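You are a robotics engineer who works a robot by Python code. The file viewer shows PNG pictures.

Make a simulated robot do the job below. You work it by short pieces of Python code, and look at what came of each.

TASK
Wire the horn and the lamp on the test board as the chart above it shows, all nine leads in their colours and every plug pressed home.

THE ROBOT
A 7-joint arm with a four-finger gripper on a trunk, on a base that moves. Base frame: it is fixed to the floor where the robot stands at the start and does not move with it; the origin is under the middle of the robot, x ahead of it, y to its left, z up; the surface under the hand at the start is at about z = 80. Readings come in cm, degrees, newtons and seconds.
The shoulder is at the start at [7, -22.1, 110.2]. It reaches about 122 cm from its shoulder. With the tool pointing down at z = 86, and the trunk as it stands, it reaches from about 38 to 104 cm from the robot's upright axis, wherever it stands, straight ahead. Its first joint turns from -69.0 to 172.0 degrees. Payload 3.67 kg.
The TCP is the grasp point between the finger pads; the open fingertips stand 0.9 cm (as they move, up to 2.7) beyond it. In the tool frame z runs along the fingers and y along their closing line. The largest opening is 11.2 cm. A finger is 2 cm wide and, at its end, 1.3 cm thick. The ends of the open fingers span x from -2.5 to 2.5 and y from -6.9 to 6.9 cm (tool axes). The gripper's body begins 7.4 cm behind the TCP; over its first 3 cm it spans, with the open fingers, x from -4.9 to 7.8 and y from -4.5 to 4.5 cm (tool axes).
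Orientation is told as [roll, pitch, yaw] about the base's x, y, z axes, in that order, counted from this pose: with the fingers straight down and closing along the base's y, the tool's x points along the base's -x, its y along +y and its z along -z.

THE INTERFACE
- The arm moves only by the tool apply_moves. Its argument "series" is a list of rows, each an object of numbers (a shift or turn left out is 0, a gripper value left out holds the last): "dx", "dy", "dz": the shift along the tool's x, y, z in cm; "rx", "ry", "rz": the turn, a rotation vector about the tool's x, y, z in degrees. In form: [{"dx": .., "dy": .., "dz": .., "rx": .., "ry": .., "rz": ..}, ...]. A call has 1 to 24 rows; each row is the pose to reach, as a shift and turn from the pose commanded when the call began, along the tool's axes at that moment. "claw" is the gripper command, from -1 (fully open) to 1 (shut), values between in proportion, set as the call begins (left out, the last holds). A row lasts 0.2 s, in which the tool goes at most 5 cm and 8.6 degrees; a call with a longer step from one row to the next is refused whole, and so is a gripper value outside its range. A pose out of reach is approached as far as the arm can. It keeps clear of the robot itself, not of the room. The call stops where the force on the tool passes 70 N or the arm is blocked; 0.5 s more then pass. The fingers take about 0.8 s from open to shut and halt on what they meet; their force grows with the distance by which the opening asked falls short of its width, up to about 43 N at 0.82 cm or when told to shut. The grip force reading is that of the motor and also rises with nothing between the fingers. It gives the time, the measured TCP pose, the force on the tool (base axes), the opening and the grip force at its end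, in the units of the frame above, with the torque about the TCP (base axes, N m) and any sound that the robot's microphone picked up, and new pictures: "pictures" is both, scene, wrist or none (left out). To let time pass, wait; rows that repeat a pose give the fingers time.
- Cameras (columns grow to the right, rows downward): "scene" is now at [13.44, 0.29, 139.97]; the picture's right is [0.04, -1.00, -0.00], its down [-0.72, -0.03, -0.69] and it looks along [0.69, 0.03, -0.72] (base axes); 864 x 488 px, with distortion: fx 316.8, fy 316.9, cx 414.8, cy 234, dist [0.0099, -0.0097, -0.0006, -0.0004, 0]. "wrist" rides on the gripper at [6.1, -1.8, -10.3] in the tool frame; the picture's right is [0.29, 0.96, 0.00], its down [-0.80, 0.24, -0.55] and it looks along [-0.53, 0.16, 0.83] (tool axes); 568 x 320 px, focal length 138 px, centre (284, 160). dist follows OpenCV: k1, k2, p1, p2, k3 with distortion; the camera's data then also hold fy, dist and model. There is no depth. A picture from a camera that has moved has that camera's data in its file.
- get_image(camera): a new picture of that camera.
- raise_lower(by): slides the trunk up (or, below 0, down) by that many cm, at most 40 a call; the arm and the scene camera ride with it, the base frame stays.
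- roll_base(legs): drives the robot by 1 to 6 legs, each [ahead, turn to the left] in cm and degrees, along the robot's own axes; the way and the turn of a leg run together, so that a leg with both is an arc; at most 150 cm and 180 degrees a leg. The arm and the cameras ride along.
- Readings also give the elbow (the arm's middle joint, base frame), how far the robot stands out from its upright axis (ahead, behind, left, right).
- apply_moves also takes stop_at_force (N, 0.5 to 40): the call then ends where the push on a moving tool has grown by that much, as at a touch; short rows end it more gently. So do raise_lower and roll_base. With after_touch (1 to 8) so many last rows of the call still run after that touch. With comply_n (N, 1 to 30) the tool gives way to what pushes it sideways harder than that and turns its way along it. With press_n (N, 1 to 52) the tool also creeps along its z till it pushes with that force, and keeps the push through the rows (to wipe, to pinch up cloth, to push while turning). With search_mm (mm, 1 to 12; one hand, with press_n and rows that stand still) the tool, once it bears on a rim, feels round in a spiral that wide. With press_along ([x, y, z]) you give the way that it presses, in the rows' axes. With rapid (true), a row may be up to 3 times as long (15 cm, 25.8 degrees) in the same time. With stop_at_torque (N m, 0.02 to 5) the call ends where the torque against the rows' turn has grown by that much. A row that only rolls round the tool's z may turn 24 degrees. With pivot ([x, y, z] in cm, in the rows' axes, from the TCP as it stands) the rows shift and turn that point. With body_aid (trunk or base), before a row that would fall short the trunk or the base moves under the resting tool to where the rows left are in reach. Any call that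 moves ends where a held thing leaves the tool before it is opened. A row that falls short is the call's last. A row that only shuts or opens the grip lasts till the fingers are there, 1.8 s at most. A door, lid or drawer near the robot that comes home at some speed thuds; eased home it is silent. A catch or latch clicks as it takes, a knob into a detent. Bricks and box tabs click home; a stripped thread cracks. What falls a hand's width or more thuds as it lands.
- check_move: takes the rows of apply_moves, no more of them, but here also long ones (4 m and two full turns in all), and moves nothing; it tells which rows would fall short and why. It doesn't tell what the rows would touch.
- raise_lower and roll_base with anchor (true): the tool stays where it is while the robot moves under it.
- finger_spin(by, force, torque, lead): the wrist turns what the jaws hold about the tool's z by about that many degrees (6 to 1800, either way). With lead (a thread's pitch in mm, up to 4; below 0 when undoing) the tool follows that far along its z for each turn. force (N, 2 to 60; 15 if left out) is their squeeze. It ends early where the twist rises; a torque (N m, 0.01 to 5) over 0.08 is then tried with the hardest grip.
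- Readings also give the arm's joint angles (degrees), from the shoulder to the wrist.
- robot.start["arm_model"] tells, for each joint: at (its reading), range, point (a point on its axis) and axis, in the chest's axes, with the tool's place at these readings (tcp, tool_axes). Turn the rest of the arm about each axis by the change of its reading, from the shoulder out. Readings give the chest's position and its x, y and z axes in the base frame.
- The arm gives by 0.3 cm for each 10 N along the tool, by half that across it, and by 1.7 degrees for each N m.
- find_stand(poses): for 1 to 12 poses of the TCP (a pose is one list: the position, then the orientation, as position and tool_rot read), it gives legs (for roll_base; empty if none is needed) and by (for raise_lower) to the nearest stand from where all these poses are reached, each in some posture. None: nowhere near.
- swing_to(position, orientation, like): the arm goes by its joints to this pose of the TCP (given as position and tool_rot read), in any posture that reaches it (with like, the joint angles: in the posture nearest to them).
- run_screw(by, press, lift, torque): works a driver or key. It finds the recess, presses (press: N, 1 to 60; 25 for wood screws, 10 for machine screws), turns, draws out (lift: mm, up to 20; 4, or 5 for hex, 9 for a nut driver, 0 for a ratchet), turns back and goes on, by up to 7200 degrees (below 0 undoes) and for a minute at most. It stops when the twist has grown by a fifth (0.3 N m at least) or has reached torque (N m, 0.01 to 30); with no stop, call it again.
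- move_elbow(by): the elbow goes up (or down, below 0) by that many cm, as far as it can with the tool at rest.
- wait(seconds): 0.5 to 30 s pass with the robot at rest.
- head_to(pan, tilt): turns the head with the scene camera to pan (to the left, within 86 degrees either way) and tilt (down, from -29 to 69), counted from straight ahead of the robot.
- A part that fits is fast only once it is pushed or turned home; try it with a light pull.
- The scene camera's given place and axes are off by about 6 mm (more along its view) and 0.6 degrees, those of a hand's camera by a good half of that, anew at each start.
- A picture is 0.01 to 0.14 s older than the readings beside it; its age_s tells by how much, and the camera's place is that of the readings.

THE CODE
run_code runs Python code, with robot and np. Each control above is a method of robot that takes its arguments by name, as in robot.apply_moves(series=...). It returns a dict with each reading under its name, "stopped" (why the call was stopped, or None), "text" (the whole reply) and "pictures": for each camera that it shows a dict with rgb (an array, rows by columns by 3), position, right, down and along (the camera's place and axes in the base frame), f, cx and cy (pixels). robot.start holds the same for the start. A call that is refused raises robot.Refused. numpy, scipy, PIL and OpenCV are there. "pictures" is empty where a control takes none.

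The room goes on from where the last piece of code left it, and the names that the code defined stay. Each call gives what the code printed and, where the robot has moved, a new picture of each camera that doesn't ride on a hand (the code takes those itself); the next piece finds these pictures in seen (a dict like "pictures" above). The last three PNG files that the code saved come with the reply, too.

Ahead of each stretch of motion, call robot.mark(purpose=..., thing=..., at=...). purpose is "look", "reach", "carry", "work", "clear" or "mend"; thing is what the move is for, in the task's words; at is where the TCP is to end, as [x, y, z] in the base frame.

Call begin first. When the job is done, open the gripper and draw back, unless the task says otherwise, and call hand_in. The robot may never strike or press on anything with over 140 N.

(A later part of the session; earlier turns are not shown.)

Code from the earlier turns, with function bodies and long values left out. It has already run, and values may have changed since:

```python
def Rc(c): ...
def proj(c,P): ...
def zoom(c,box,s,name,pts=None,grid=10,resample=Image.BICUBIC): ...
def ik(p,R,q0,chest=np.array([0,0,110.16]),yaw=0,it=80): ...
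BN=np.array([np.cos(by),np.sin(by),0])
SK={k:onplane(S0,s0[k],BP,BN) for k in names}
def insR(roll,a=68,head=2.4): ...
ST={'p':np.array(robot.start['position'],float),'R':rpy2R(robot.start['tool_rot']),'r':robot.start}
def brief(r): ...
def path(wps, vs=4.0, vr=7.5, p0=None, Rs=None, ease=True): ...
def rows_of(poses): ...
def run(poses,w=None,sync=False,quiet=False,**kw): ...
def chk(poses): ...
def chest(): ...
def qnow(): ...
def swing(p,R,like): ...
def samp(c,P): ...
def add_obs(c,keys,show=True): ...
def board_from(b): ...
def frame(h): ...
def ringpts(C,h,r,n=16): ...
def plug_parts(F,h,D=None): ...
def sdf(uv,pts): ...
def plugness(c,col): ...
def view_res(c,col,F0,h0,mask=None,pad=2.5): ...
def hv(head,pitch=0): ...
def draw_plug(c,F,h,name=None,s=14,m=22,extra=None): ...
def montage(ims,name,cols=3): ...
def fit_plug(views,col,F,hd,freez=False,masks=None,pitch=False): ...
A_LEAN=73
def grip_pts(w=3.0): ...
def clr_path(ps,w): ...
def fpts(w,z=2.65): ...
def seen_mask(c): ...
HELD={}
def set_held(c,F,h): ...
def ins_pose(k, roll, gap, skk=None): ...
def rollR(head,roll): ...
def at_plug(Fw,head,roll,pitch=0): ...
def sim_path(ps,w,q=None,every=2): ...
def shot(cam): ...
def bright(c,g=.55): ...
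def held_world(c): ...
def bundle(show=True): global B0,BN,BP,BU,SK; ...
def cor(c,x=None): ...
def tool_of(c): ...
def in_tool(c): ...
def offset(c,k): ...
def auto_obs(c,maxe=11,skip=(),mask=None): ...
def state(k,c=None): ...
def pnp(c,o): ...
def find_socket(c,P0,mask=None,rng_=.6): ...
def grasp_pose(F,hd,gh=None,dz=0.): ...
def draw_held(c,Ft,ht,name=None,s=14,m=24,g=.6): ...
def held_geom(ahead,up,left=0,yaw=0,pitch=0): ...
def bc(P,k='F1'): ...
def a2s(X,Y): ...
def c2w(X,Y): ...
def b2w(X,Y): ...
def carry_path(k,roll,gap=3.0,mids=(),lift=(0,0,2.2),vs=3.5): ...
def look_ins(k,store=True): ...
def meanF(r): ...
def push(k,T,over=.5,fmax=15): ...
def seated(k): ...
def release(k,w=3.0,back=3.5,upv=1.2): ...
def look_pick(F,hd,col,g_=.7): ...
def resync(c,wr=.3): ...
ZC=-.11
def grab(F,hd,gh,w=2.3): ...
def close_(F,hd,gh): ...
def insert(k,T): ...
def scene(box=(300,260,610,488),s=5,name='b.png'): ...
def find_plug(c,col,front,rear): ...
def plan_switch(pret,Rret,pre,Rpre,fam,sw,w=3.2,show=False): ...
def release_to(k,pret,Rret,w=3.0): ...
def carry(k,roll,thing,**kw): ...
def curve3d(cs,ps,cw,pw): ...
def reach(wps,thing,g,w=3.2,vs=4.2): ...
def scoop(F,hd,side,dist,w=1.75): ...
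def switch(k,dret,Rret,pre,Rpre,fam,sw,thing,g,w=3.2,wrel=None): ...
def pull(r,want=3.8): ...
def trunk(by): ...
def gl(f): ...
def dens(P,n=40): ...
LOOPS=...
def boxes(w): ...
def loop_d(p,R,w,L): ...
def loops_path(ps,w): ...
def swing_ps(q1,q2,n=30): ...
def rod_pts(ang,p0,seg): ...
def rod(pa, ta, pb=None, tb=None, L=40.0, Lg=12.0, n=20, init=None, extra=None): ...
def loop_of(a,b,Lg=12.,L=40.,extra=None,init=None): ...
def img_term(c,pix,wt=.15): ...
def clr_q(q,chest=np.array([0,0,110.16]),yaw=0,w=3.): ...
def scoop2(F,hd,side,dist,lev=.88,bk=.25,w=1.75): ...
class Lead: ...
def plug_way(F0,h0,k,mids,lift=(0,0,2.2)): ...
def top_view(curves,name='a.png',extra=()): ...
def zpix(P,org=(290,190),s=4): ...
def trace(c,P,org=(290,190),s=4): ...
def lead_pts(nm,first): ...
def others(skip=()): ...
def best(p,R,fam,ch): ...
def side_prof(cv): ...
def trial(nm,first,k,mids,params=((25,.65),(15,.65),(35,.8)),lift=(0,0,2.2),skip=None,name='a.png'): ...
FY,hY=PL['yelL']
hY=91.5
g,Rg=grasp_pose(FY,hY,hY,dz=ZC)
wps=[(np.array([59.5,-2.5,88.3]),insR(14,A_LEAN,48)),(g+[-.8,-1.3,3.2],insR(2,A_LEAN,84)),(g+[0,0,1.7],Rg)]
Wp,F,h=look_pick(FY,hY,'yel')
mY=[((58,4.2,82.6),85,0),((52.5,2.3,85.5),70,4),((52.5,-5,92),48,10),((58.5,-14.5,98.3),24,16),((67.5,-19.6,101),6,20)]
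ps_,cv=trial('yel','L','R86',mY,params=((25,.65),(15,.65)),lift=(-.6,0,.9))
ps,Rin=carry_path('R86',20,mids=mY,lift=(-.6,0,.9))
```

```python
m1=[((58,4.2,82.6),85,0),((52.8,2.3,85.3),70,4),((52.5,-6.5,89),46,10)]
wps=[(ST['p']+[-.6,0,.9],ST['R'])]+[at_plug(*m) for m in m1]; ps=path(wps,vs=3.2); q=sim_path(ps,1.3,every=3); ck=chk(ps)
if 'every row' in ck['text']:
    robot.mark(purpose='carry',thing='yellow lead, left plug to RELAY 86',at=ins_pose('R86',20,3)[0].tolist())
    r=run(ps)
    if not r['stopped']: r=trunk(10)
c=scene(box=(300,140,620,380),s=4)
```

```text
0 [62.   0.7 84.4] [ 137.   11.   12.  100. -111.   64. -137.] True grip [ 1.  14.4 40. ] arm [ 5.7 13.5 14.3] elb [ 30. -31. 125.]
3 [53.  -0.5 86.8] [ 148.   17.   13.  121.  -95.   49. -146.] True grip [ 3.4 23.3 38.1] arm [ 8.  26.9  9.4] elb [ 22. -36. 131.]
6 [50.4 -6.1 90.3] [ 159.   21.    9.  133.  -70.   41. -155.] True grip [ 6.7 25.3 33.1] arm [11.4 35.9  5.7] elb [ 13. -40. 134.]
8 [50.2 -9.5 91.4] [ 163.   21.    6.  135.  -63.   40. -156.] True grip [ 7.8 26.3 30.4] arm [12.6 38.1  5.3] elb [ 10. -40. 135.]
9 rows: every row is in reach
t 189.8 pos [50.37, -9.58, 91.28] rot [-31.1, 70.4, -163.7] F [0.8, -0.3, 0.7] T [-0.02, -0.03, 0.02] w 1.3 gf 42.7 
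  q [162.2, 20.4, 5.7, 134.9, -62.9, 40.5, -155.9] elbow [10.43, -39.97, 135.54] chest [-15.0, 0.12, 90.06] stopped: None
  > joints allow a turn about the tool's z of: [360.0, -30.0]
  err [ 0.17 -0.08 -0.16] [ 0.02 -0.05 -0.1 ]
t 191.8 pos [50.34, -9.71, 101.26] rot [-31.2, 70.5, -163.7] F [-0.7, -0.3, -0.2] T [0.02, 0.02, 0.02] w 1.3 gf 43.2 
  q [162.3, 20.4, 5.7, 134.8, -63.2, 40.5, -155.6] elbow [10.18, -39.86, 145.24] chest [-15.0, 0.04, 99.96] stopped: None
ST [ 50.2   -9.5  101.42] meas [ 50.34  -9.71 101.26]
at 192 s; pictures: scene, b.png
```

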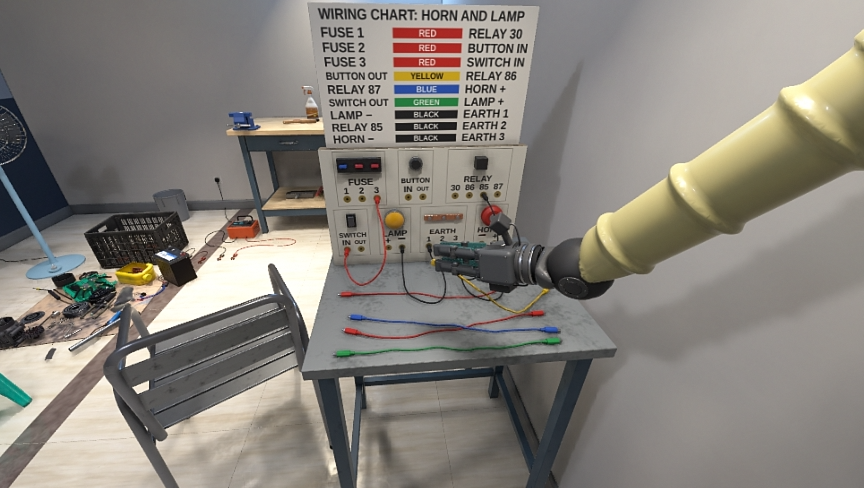

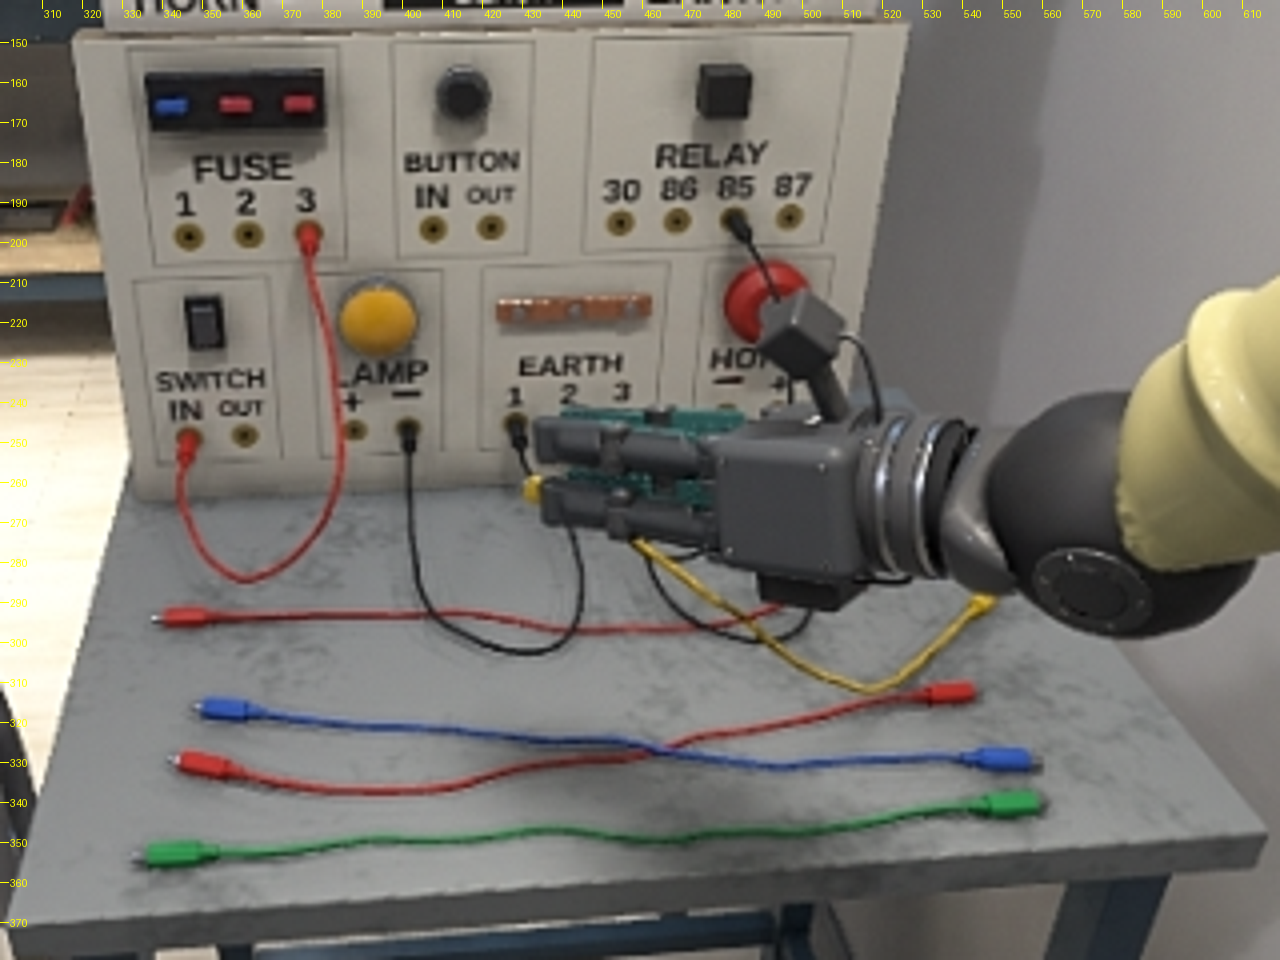

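```python
mids=[((59.5,-13.5,100.6),30,15),((68,-19.2,101.1),10,19)]
ps,Rin=carry_path('R86',20,mids=mids,lift=(1.5,-1.5,.3)); print(loops_path(ps+[ins_pose('R86',20,0)],1.3))
Wc,T=carry('R86',20,'yellow lead, left plug to RELAY 86',mids=mids,lift=(1.5,-1.5,.3))
c=scene(box=(300,140,620,380),s=4)
```

```text
{'SIN-F3': (np.float64(19.6), 0), 'E2-R85': (np.float64(0.3), 10), 'H--E3': (np.float64(14.6), 9), 'L--E1': (np.float64(18.0), 9)}
10 rows; clear [18.6  3.5  5.2] elbow y -40 -24 j7 -154 -151 end [ 151.    2.   -0.  110.  -16.   34. -151.]
11 rows: every row is in reach
t 194.3 pos [75.79, -20.77, 103.34] rot [-51.1, 63.9, 134.2] F [0.2, -0.3, -0.7] T [-0.02, 0.02, 0.0] w 1.3 gf 42.6 
  q [150.6, -0.1, -2.0, 109.9, -17.5, 34.5, -146.3] elbow [20.52, -22.21, 143.53] chest [-15.17, 0.09, 100.13] stopped: None
  > joints allow a turn about the tool's z of: [360.0, -40.0]
  err [ 0.19 -0.03 -0.2 ] [ 0.02  0.09 -0.13]
F1 [-0.14  0.01] 11.0 1.0  | F2 [-0.15 -0.04] 21.2 1.0 REJ | BIN [-0.07 -0.06] 8.1 0.9  | BOUT [-0.06 -0.08] 10.4 1.0  | R30 [-0.05 -0.09] 8.2 0.6  | R87 [-0.07 -0.12] 8.3 1.0  | SOUT [-0.04  0.01] 8.6 1.1  | L+ [-0.01 -0.07] 9.0 1.0  | 
pnp [-0.07 -0.05 -0.05] [ 0.07  0.04 -0.14] rms px 0.05
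R86 tip: gap 2.12  left -0.01  up -0.12  axis: left -0.2 up -0.0 deg
at 194 s; pictures: scene, a.png, b.png
```

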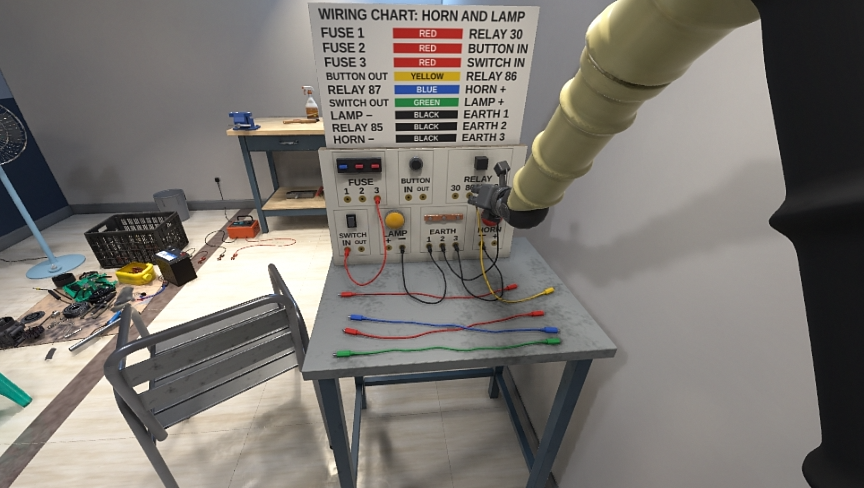

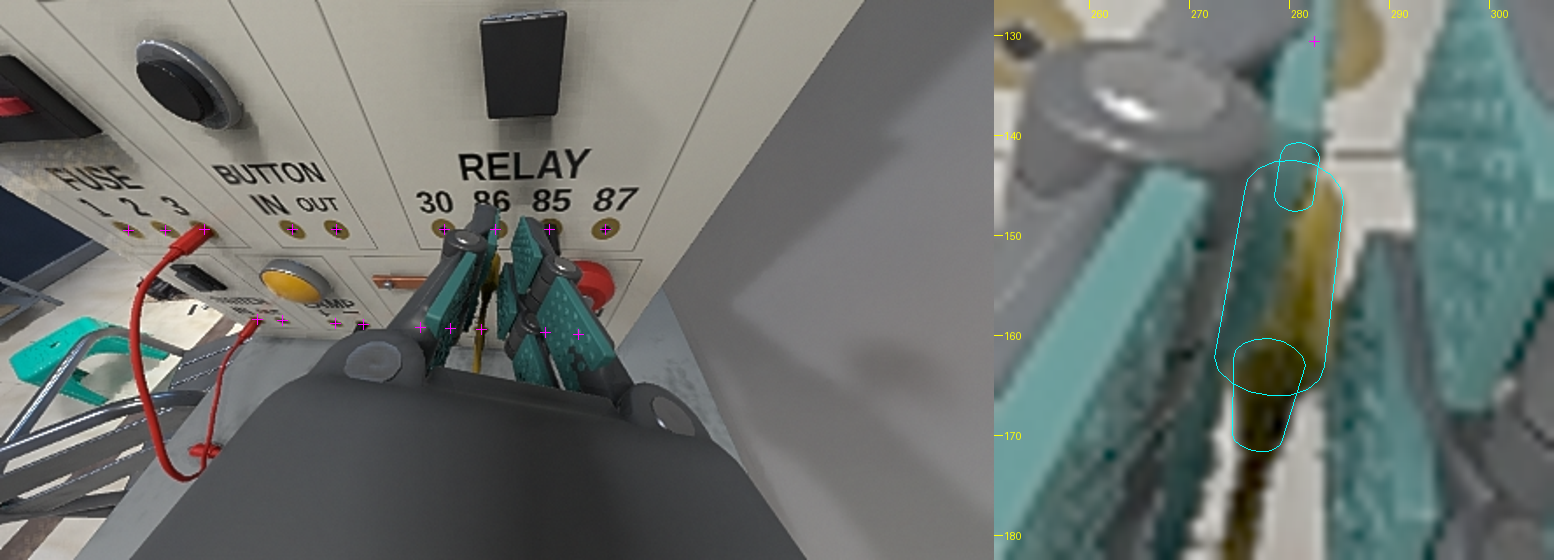

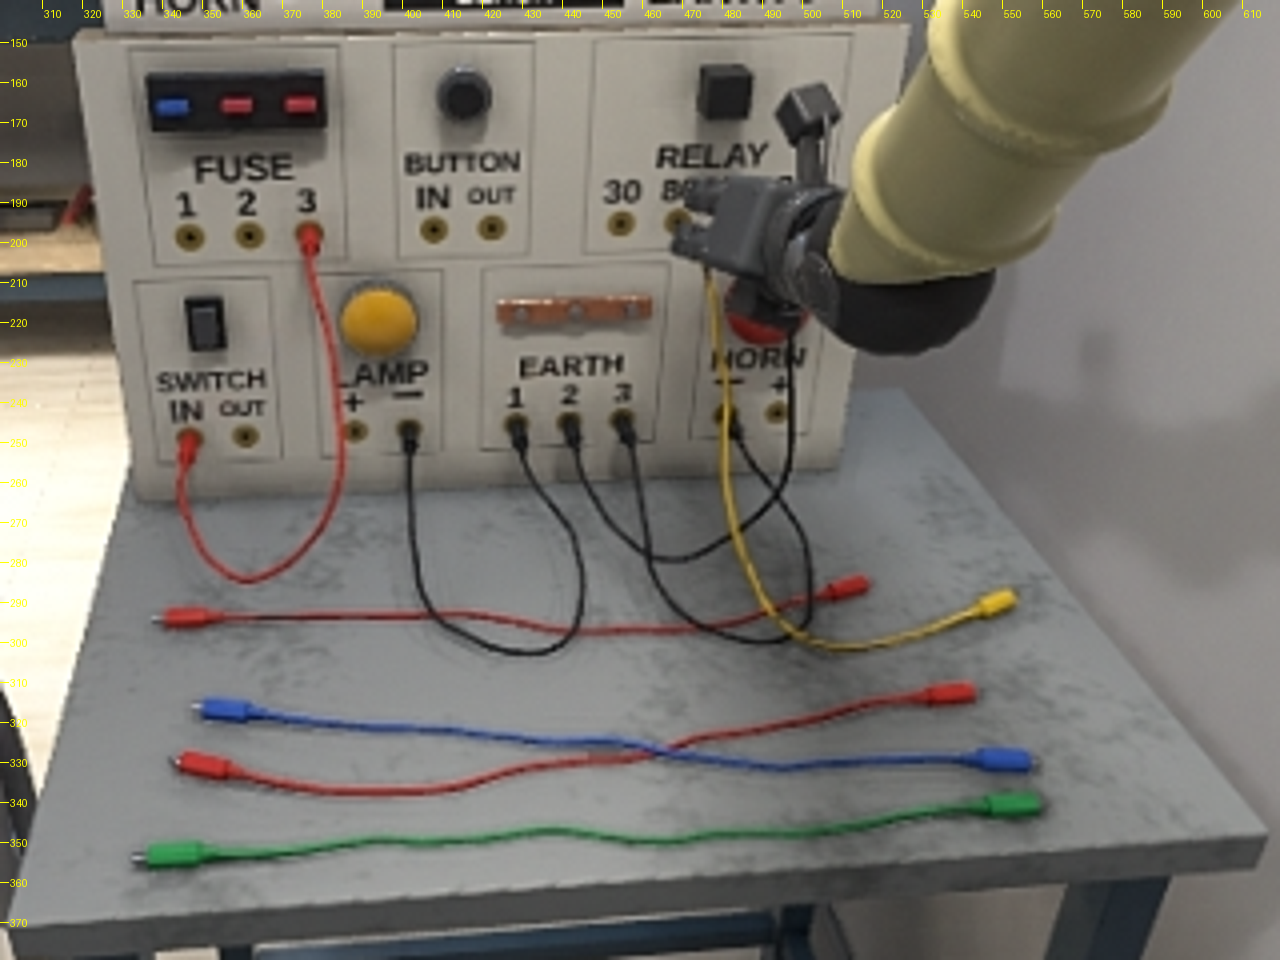

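```python
ok=insert('R86',T)
c=scene(box=(430,200,590,330),s=8)
```

```text
t 197.4 pos [78.62, -20.64, 103.54] rot [-50.3, 63.7, 135.3] F [-10.1, 0.7, 0.6] T [0.05, 0.27, 0.17] w 1.3 gf 42.7 
  q [148.4, 0.9, -1.2, 105.4, -18.4, 31.6, -146.3] elbow [22.15, -23.02, 142.65] chest [-15.07, -0.01, 100.1] stopped: None
  > joints allow a turn about the tool's z of: [360.0, -40.0]
  > heard: snap
  err [-0.3  -0.05 -0.12] [-0.09  0.49  0.26]
pull N 4.4 [] None
F1 [0.04 0.01] 9.2 1.0  | F2 [ 0.05 -0.02] 20.6 1.0 REJ | BIN [ 0.03 -0.01] 8.8 1.0  | BOUT [ 0.03 -0.  ] 11.2 1.0  | R30 [0.03 0.01] 9.1 0.6  | R87 [0.01 0.02] 9.4 1.0  | L+ [0.08 0.03] 8.4 0.7  | 
pnp [0.02 0.01 0.02] [0.01 0.   0.01] rms px 0.1
R86 tip: gap -0.70  left 0.03  up -0.01  axis: left -0.1 up 0.2 deg
socket from finger corner: ahead,left,up [ 1.85 -0.03  0.75]
SEATED
at 199 s; pictures: scene, a.png, b.png
```

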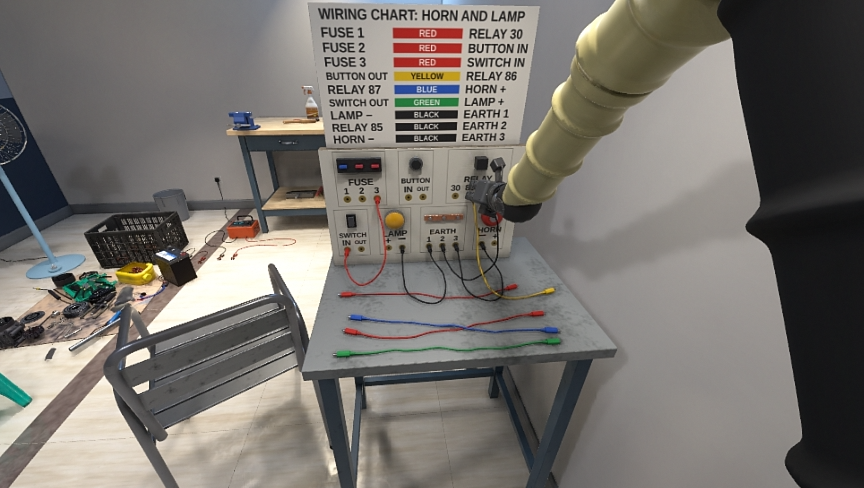

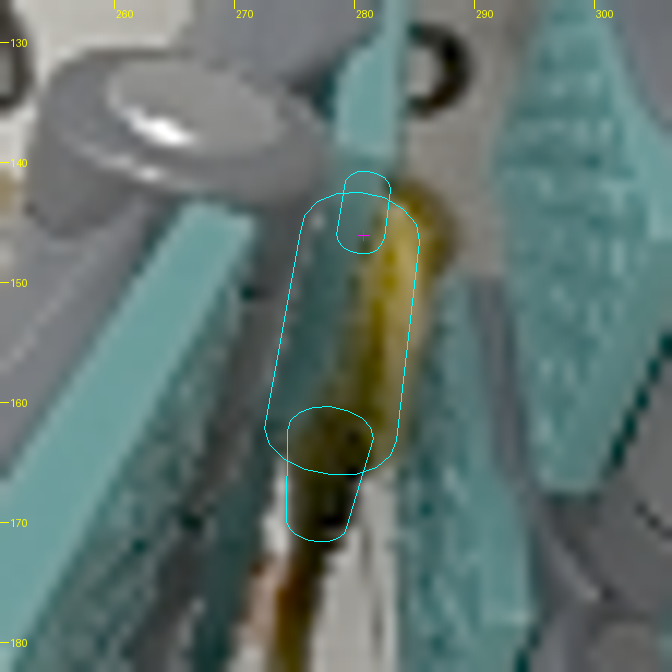

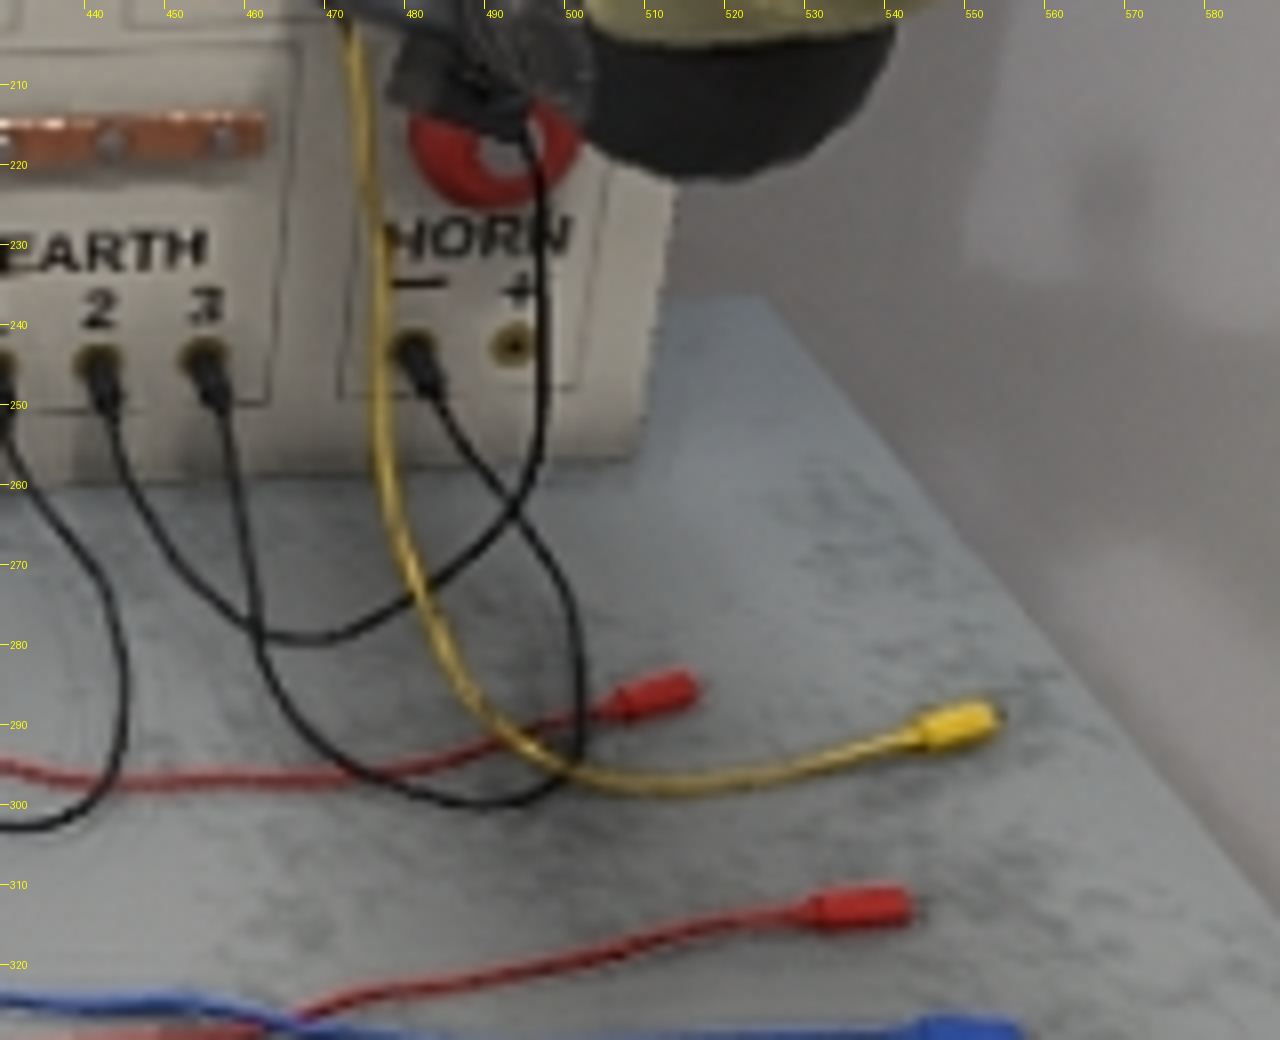

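```python
FY,hY=find_plug(c,'yel',(553.5,288.7),(544,290.7))
g,Rg=grasp_pose(FY,hY,hY,dz=ZC); print(g)
pix=zpix([(352,40),(372,200),(382,400),(400,530),(445,650),(510,730),(590,775),(700,785),(800,768)],(430,200),8)
def hang(k,F,hd,pix,c,init=None):
    pa=SK[k]-BN*3.55; pb=F-3.55*hv(hd)
    ini=dens([pa,pa-BN*6-[0,0,1.5],np.r_[(pa-BN*12)[:2],91],np.r_[(pb-hv(hd)*11)[:2],81.5],pb],21) if init is None else init
    return dens(rod(pa,-BN,pb,hv(hd),L=40.2,Lg=9.5,init=ini,extra=img_term(c,pix) if pix is not None else None))
LOOPS['yel']=hang('R86',FY,hY,pix,c); print(LOOPS['yel'][::3].round(1).tolist())
zoom(c,(430,160,590,330),6,'a.png',grid=0,pts=proj(cor(c),np.vstack([LOOPS['yel'],LOOPS['E2-R85']])))
print(loops_path([(g,Rg)],2.3),loops_path([(g+[0,0,1.7],Rg)],2.3))
Q=(LOOPS['yel']-g)@Rg; print(Q[::-2].round(1).tolist())
```

```text
yel [ 65.57 -40.16  80.79] -72.6
[ 64.46 -36.62  83.29]
[[78.8, -19.8, 101.2], [75.8, -19.7, 100.5], [73.2, -19.6, 98.8], [71.1, -19.6, 96.5], [69.3, -19.5, 94.0], [67.7, -19.6, 91.3], [66.3, -20.0, 88.6], [65.1, -20.9, 85.9], [64.0, -22.5, 83.5], [63.2, -24.8, 81.6], [63.0, -27.7, 80.6], [63.2, -30.8, 80.4], [63.7, -33.8, 80.6], [64.5, -36.8, 80.8]]
{'SIN-F3': (np.float64(12.3), 0), 'E2-R85': (np.float64(1.1), 0), 'H--E3': (np.float64(0.0), 0), 'L--E1': (np.float64(6.5), 0), 'yel': (np.float64(0.0), 0)} {'SIN-F3': (np.float64(12.2), 0), 'E2-R85': (np.float64(1.1), 0), 'H--E3': (np.float64(1.1), 0), 'L--E1': (np.float64(7.8), 0), 'yel': (np.float64(0.0), 0)}
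[[-2.3, 0.0, 0.9], [-3.0, -0.1, -1.1], [-3.8, -0.2, -3.0], [-4.5, -0.5, -4.9], [-5.1, -1.0, -6.8], [-5.3, -1.6, -8.8], [-5.0, -2.4, -10.7], [-4.3, -3.3, -12.3], [-3.2, -4.3, -13.8], [-1.8, -5.3, -14.9], [-0.2, -6.3, -15.8], [1.5, -7.2, -16.5], [3.2, -8.2, -16.9], [5.0, -9.2, -17.2], [6.8, -10.3, -17.4], [8.5, -11.4, -17.5], [10.1, -12.7, -17.5], [11.5, -14.2, -17.4], [12.7, -15.9, -17.2], [13.5, -17.7, -16.8]]
at 199 s; pictures: c.png, a.png
```

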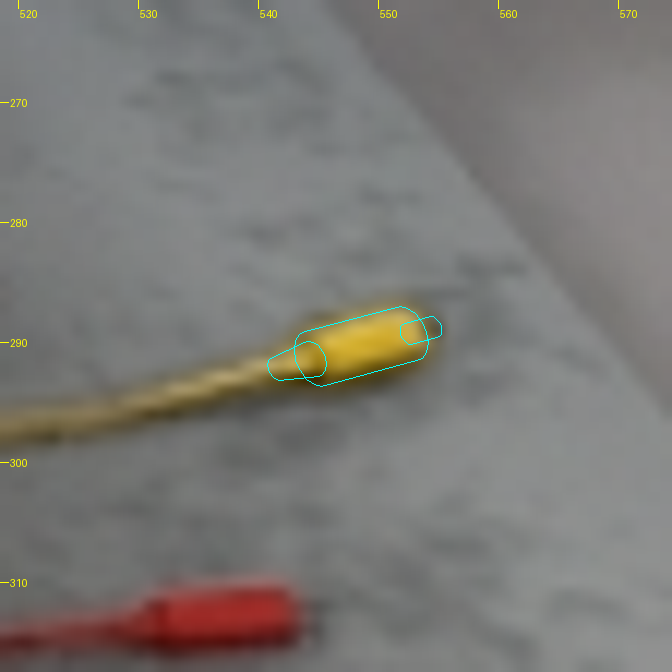

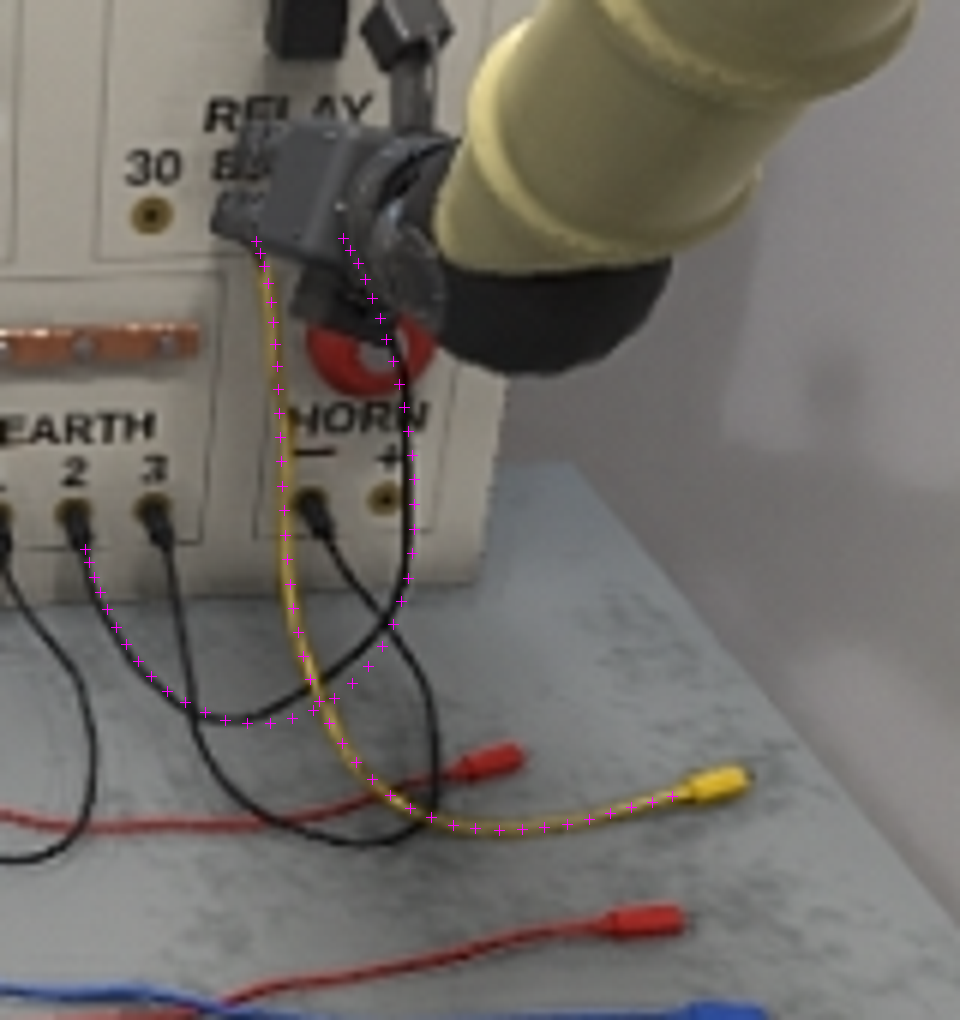

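```python
dret=[-10.5,-1,2.5]; Rret=insR(14,A_LEAN,-2); pret=ST['p']+np.array(dret)
pre=g+[-5,1,11]
for sw in (-5,3):
    q2=plan_switch(pret,Rret,pre,Rg,'B',sw,3.0); q1,_=ik(pret,Rret,qnow(),chest())
    print(loops_path(swing_ps(q1,q2),3.0))
    ps=path([(g+[-1.2,0,4],Rg),(g+[0,0,1.7],Rg)],p0=pre,Rs=Rg); print(loops_path(ps,2.6)); sim_path(ps+[(g,Rg)],2.6,q=q2,every=9)
```

```text
from [ 159.   -7.   -5.  120.  -11.   36. -149.] to [144.  -8.   2. 113.  92.  65. 147.] True elbow [ 25. -15. 140.] clear [10.9  5.6 13.4]
  gripper sweeps [ 51.1 -39.6  91.1] [ 74.1 -16.7 119. ]
{'SIN-F3': (np.float64(16.5), 29), 'E2-R85': (np.float64(3.4), 11), 'H--E3': (np.float64(11.3), 29), 'L--E1': (np.float64(16.7), 29), 'yel': (np.float64(4.3), 5)}
{'SIN-F3': (np.float64(12.2), 3), 'E2-R85': (np.float64(1.1), 3), 'H--E3': (np.float64(1.1), 3), 'L--E1': (np.float64(7.8), 3), 'yel': (np.float64(0.0), 3)}
0 [ 60.5 -36.   92.4] [142.  -8.   1. 111.  91.  65. 148.] True grip [ 9.1 16.7 13.1] arm [13.7 22.4 23.4] elb [ 27. -15. 138.]
4 [ 64.5 -36.6  83.3] [131.  -8.  -0. 104.  90.  65. 153.] True grip [-0.1 13.2 12.5] arm [ 4.6 18.8 23.4] elb [ 33. -15. 131.]
from [ 159.   -7.   -5.  120.  -11.   36. -149.] to [144.  -1.   7. 113.  88.  72. 147.] True elbow [ 26. -21. 140.] clear [10.9  5.3 13.4]
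  gripper sweeps [ 51.1 -39.6  91.1] [ 74.3 -16.6 119. ]
{'SIN-F3': (np.float64(16.4), 29), 'E2-R85': (np.float64(3.0), 11), 'H--E3': (np.float64(11.3), 29), 'L--E1': (np.float64(16.7), 29), 'yel': (np.float64(4.1), 5)}
{'SIN-F3': (np.float64(12.2), 3), 'E2-R85': (np.float64(1.1), 3), 'H--E3': (np.float64(1.1), 3), 'L--E1': (np.float64(7.8), 3), 'yel': (np.float64(0.0), 3)}
0 [ 60.5 -36.   92.4] [141.  -1.   6. 111.  87.  72. 148.] True grip [ 9.1 16.7 13.1] arm [13.7 22.4 23.4] elb [ 27. -21. 138.]
4 [ 64.5 -36.6  83.3] [131.  -2.   5. 104.  85.  71. 152.] True grip [-0.1 13.2 12.5] arm [ 4.6 18.8 23.4] elb [ 34. -20. 131.]
at 199 s; pictures: none, as the robot has not moved
```

```python
r=switch('R86',dret,Rret,pre,Rg,'B',3,'yellow lead, right plug',g,w=2.5)
if r and not r['stopped']:
    c=scene(box=(430,200,590,330),s=8)
    r=reach([(g+[-1.2,0,4],Rg),(g+[0,0,1.7],Rg)],'yellow lead, right plug',g,w=2.5,vs=3.6)
    Wp,F,h=look_pick(FY,hY,'yel')
```

```text
from [ 159.   -7.   -5.  120.  -11.   36. -149.] to [144.  -1.   7. 113.  88.  72. 147.] True elbow [ 26. -21. 140.] clear [10.9  5.4 13.5]
  gripper sweeps [ 51.1 -39.5  91.1] [ 74.2 -16.6 119. ]
t 201.3 pos [67.84, -21.64, 106.07] rot [-40.6, 68.2, 139.6] F [0.1, -0.6, 0.2] T [0.01, 0.01, -0.01] w 2.5 gf 0.1 
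  q [159.0, -7.6, -5.3, 120.6, -11.5, 35.9, -148.7] elbow [13.82, -15.46, 146.83] chest [-15.06, 0.03, 100.06] stopped: None
  > joints allow a turn about the tool's z of: [360.0, -20.0]
  err [-0.24 -0.09  0.06] [-0.02 -0.1   0.09]
[144.  -1.   7. 113.  88.  72. 147.] [10.9  5.5 13.5]
t 209.6 pos [59.45, -35.7, 94.09] rot [0.6, 73.3, 107.9] F [-0.1, 0.2, -0.4] T [0.0, -0.04, 0.03] w 2.5 gf 0.1 
  q [143.7, -0.8, 7.2, 112.7, 87.7, 73.2, 147.1] elbow [25.57, -21.0, 139.79] chest [-15.08, -0.06, 99.95] stopped: None
5 rows; clear [ 1.6 13.3 12.5] elbow y -21 -21 j7 148 151 end [132.  -1.   6. 105.  85.  72. 151.]
6 rows: every row is in reach
t 211.0 pos [64.5, -36.65, 85.11] rot [0.7, 73.3, 108.0] F [0.0, -0.3, -1.0] T [0.01, -0.01, 0.0] w 2.5 gf 0.0 
  q [132.1, -0.9, 5.7, 104.5, 85.1, 72.5, 150.6] elbow [32.76, -20.9, 131.91] chest [-15.07, -0.05, 99.96] stopped: None
  > joints allow a turn about the tool's z of: [20.0, -320.0]
  err [ 0.04 -0.03  0.12] [-0.35  0.1  -0.09]

plug [ 65.5  -40.19  80.79] -71.6 moved [-0.07 -0.03  0.  ]
tool-cmd [-0.03 -0.06  0.  ] read-cmd [ 0.04 -0.03  0.12]
at 211 s; pictures: scene, b.png, a.png
```

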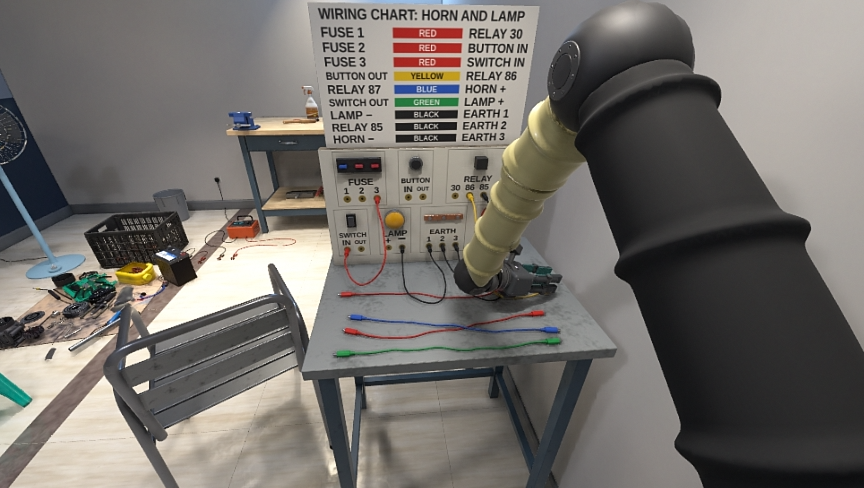

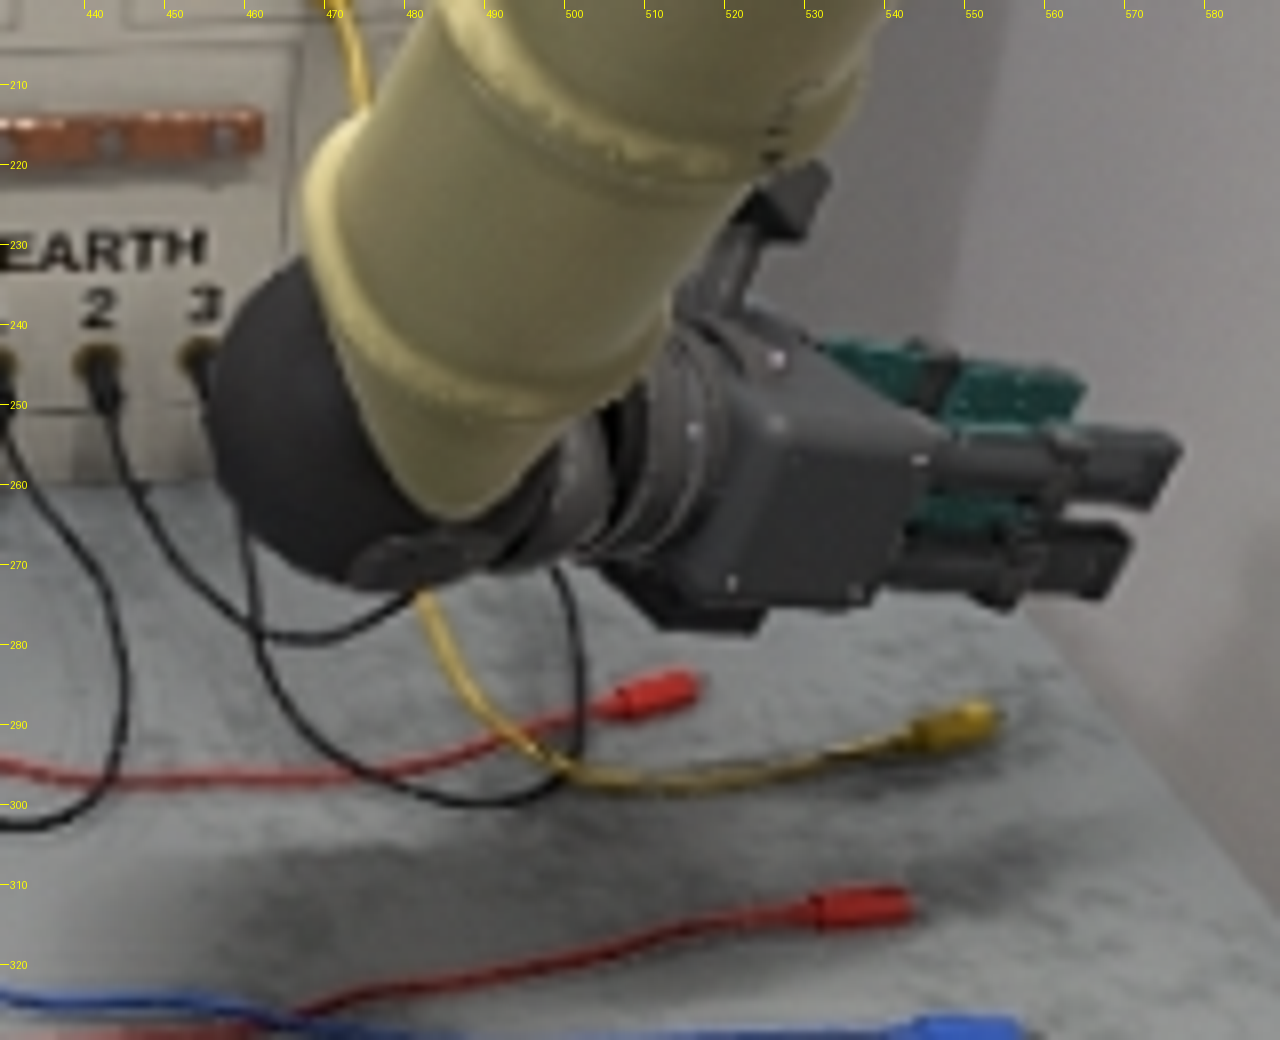

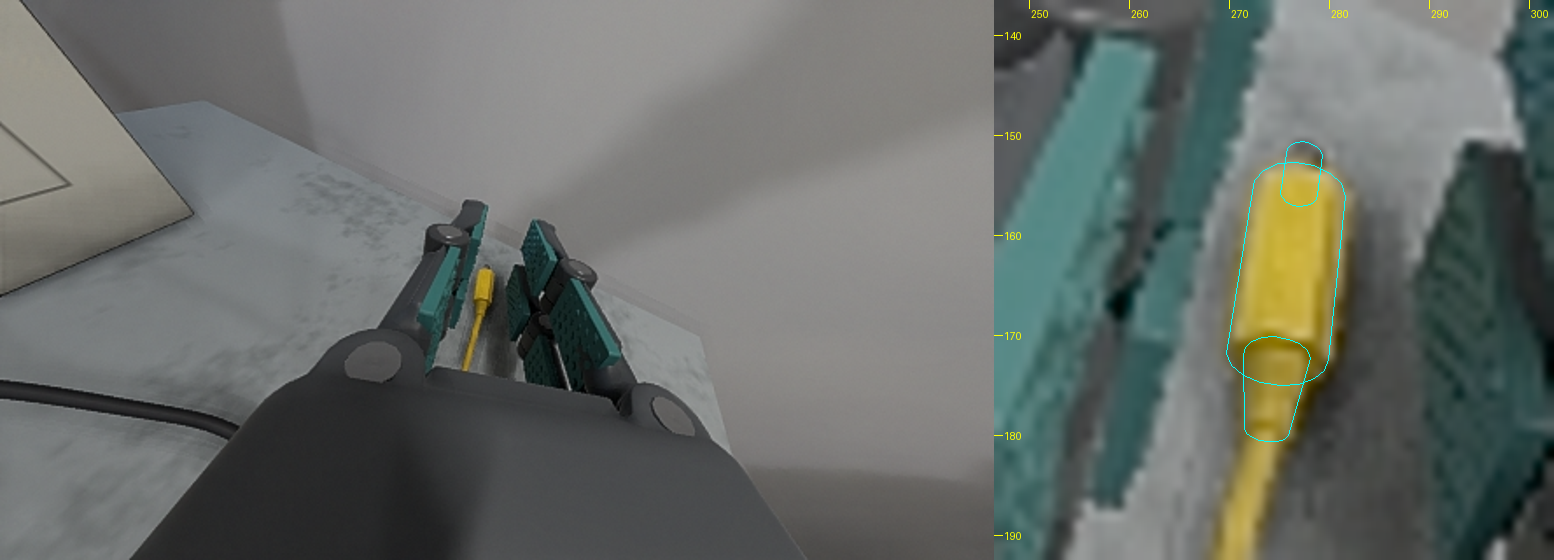

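```python
resync(Wp); Wg=grab(F,h,h,w=2.2)
```

```text
t 212.6 pos [64.29, -36.63, 83.19] rot [0.4, 73.0, 108.6] F [0.8, -0.2, -1.1] T [0.02, 0.04, -0.03] w 2.17 gf 0.1 
  q [130.7, -1.3, 5.2, 105.0, 83.9, 71.3, 152.6] elbow [33.76, -20.6, 131.37] chest [-15.04, -0.03, 100.07] stopped: None
  > joints allow a turn about the tool's z of: [20.0, -320.0]
  err [-0.04  0.04 -0.1 ] [-0.04  0.11 -0.23]
t 213.2 pos [64.3, -36.64, 83.16] rot [0.4, 73.0, 108.6] F [-0.4, 0.2, 0.1] T [-0.04, 0.01, -0.02] w 1.3 gf 43.2 
  q [130.7, -1.3, 5.1, 105.0, 83.9, 71.3, 152.7] elbow [33.76, -20.6, 131.37] chest [-15.03, -0.03, 100.08] stopped: None
  > mean force: [0.14, 0.15, 0.25]
  > joints allow a turn about the tool's z of: [20.0, -320.0]
  err [-0.03  0.03 -0.13] [-0.04  0.11 -0.23]

corner [ 64.94 -38.43  80.  ] tool-cmd [ 0.07  0.1  -0.12] ahead 1.85 up 0.79
at 213 s; pictures: scene, a.png
```

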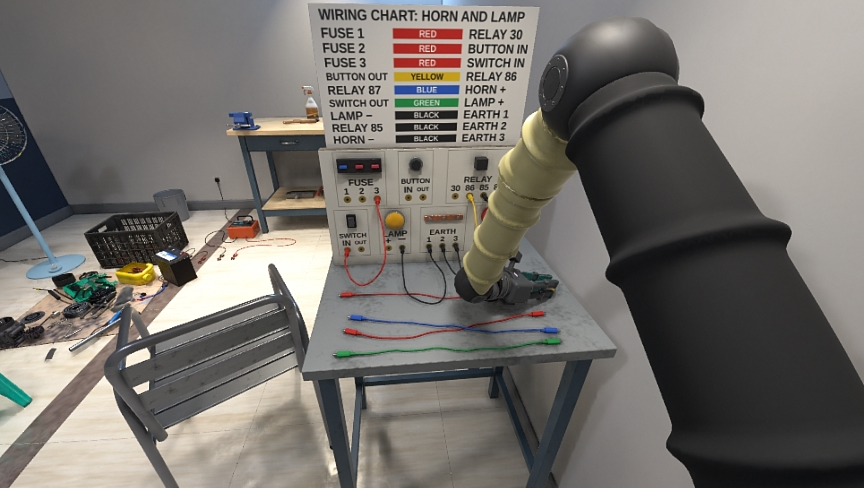

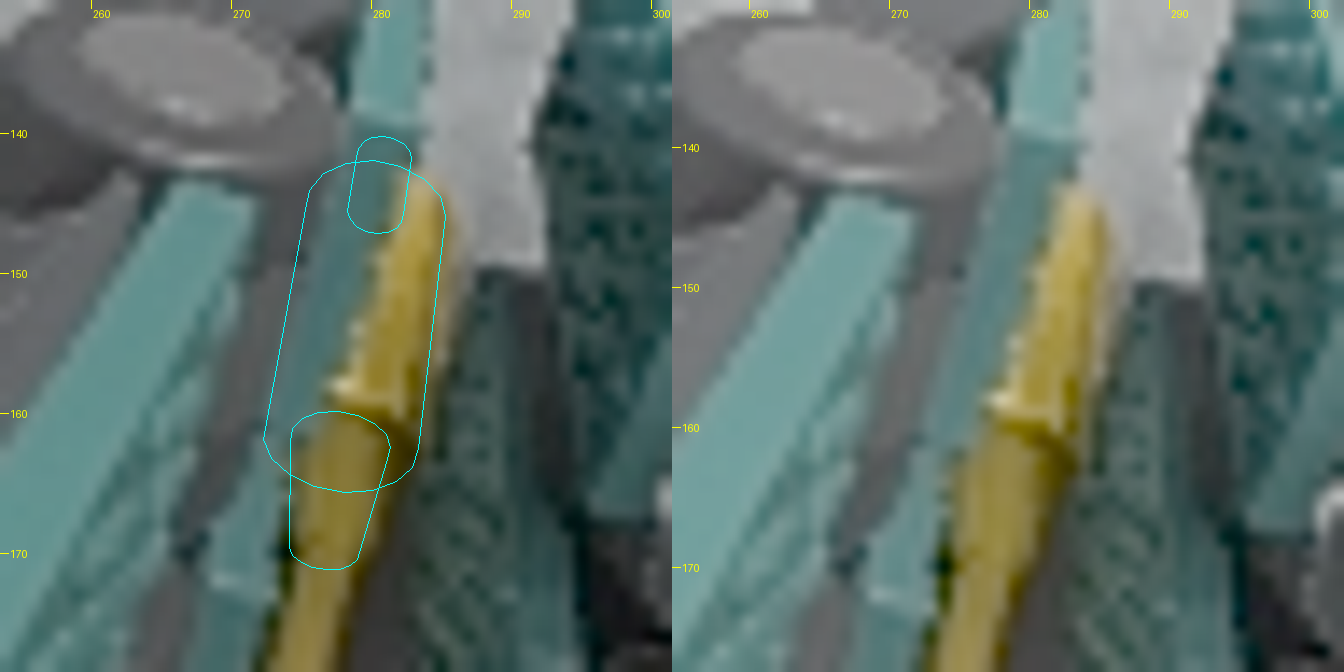

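```python
HELD['F'],HELD['h']=held_geom(1.9,.76,-.01)
mids=[((63,-37.5,90),-62,-3),((61.5,-29,98.5),-45,-7),((63,-17,102.5),-24,-11),((68.5,-8.3,102),-6,-14)]
ps,Rin=carry_path('BOUT',-15,mids=mids,lift=(-.3,0,2.2)); q=sim_path(ps,1.3,every=3); print(loops_path(ps+[ins_pose('BOUT',-15,0)],1.3))
```

```text
0 [ 64.1 -36.7  85.2] [133.  -1.   5. 106.  84.  71. 152.] True grip [ 1.8 13.8 12.6] arm [ 6.4 19.1 23.3] elb [ 33. -21. 133.]
3 [ 60.8 -33.   94.1] [145.  -2.   8. 117.  77.  67. 146.] True grip [10.6 16.7 16.2] arm [15.3 25.8 23.3] elb [ 24. -20. 141.]
6 [ 59.  -25.8 101.1] [156.  -3.  13. 123.  72.  62. 139.] True grip [17.5 17.9 23.7] arm [22.3 30.6 23.3] elb [ 17. -19. 146.]
9 [ 59.6 -16.2 104.8] [161.  -3.  19. 125.  63.  55. 134.] True grip [21.1 16.8 33.8] arm [26.  33.4 23.3] elb [ 12. -18. 148.]
12 [ 64.3  -7.5 104.4] [157.  -2.  22. 121.  47.  48. 133.] True grip [20.7 12.6 42.1] arm [25.5 31.  23.3] elb [ 15. -19. 147.]
15 [ 73.7  -6.3 103.6] [149.   2.  21. 110.  34.  41. 131.] True grip [19.8  4.8 41.9] arm [24.6 22.  23.3] elb [ 22. -22. 143.]
16 [ 74.9  -6.3 103.6] [148.   1.  20. 108.  34.  40. 130.] True grip [19.8  3.6 41.9] arm [24.6 20.8 23.3] elb [ 22. -22. 142.]
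{'SIN-F3': (np.float64(7.2), 17), 'E2-R85': (np.float64(1.7), 0), 'H--E3': (np.float64(1.4), 0), 'L--E1': (np.float64(8.4), 0), 'yel': (np.float64(0.4), 0)}
at 213 s; pictures: none, as the robot has not moved
```

```python
Wc,T=carry('BOUT',-15,'yellow lead, right plug to BUTTON OUT',mids=mids,lift=(-.3,0,2.2))
c=scene(box=(300,140,620,380),s=4)
```

```text
17 rows; clear [ 5.   3.6 13.2] elbow y -22 -18 j7 130 150 end [148.   1.  20. 108.  34.  40. 130.]
18 rows: every row is in reach
t 216.9 pos [74.9, -6.27, 103.52] rot [42.3, 67.5, -137.6] F [0.5, -0.5, -0.3] T [0.02, 0.0, -0.04] w 1.3 gf 43.2 
  q [148.0, 1.4, 20.6, 108.0, 34.7, 40.2, 129.9] elbow [22.56, -21.93, 142.05] chest [-15.12, -0.09, 100.0] stopped: None
  > joints allow a turn about the tool's z of: [150.0, -40.0]
  err [-0.04 -0.02 -0.05] [ 0.07  0.04 -0.08]
F1 [-0.23  0.01] 6.7 0.8  | F2 [-0.21  0.01] 6.7 0.9  | BIN [-0.17  0.01] 7.9 0.9  | R87 [-0.16  0.03] 15.1 0.9 REJ | SOUT [-0.17 -0.01] 8.8 1.0  | L+ [-0.15 -0.01] 9.4 1.0  | 
pnp [-0.13 -0.   -0.09] [0.15 0.02 0.  ] rms px 0.06
BOUT tip: gap 2.38  left 0.08  up -0.01  axis: left -0.0 up 0.1 deg
at 217 s; pictures: scene, a.png, b.png
```

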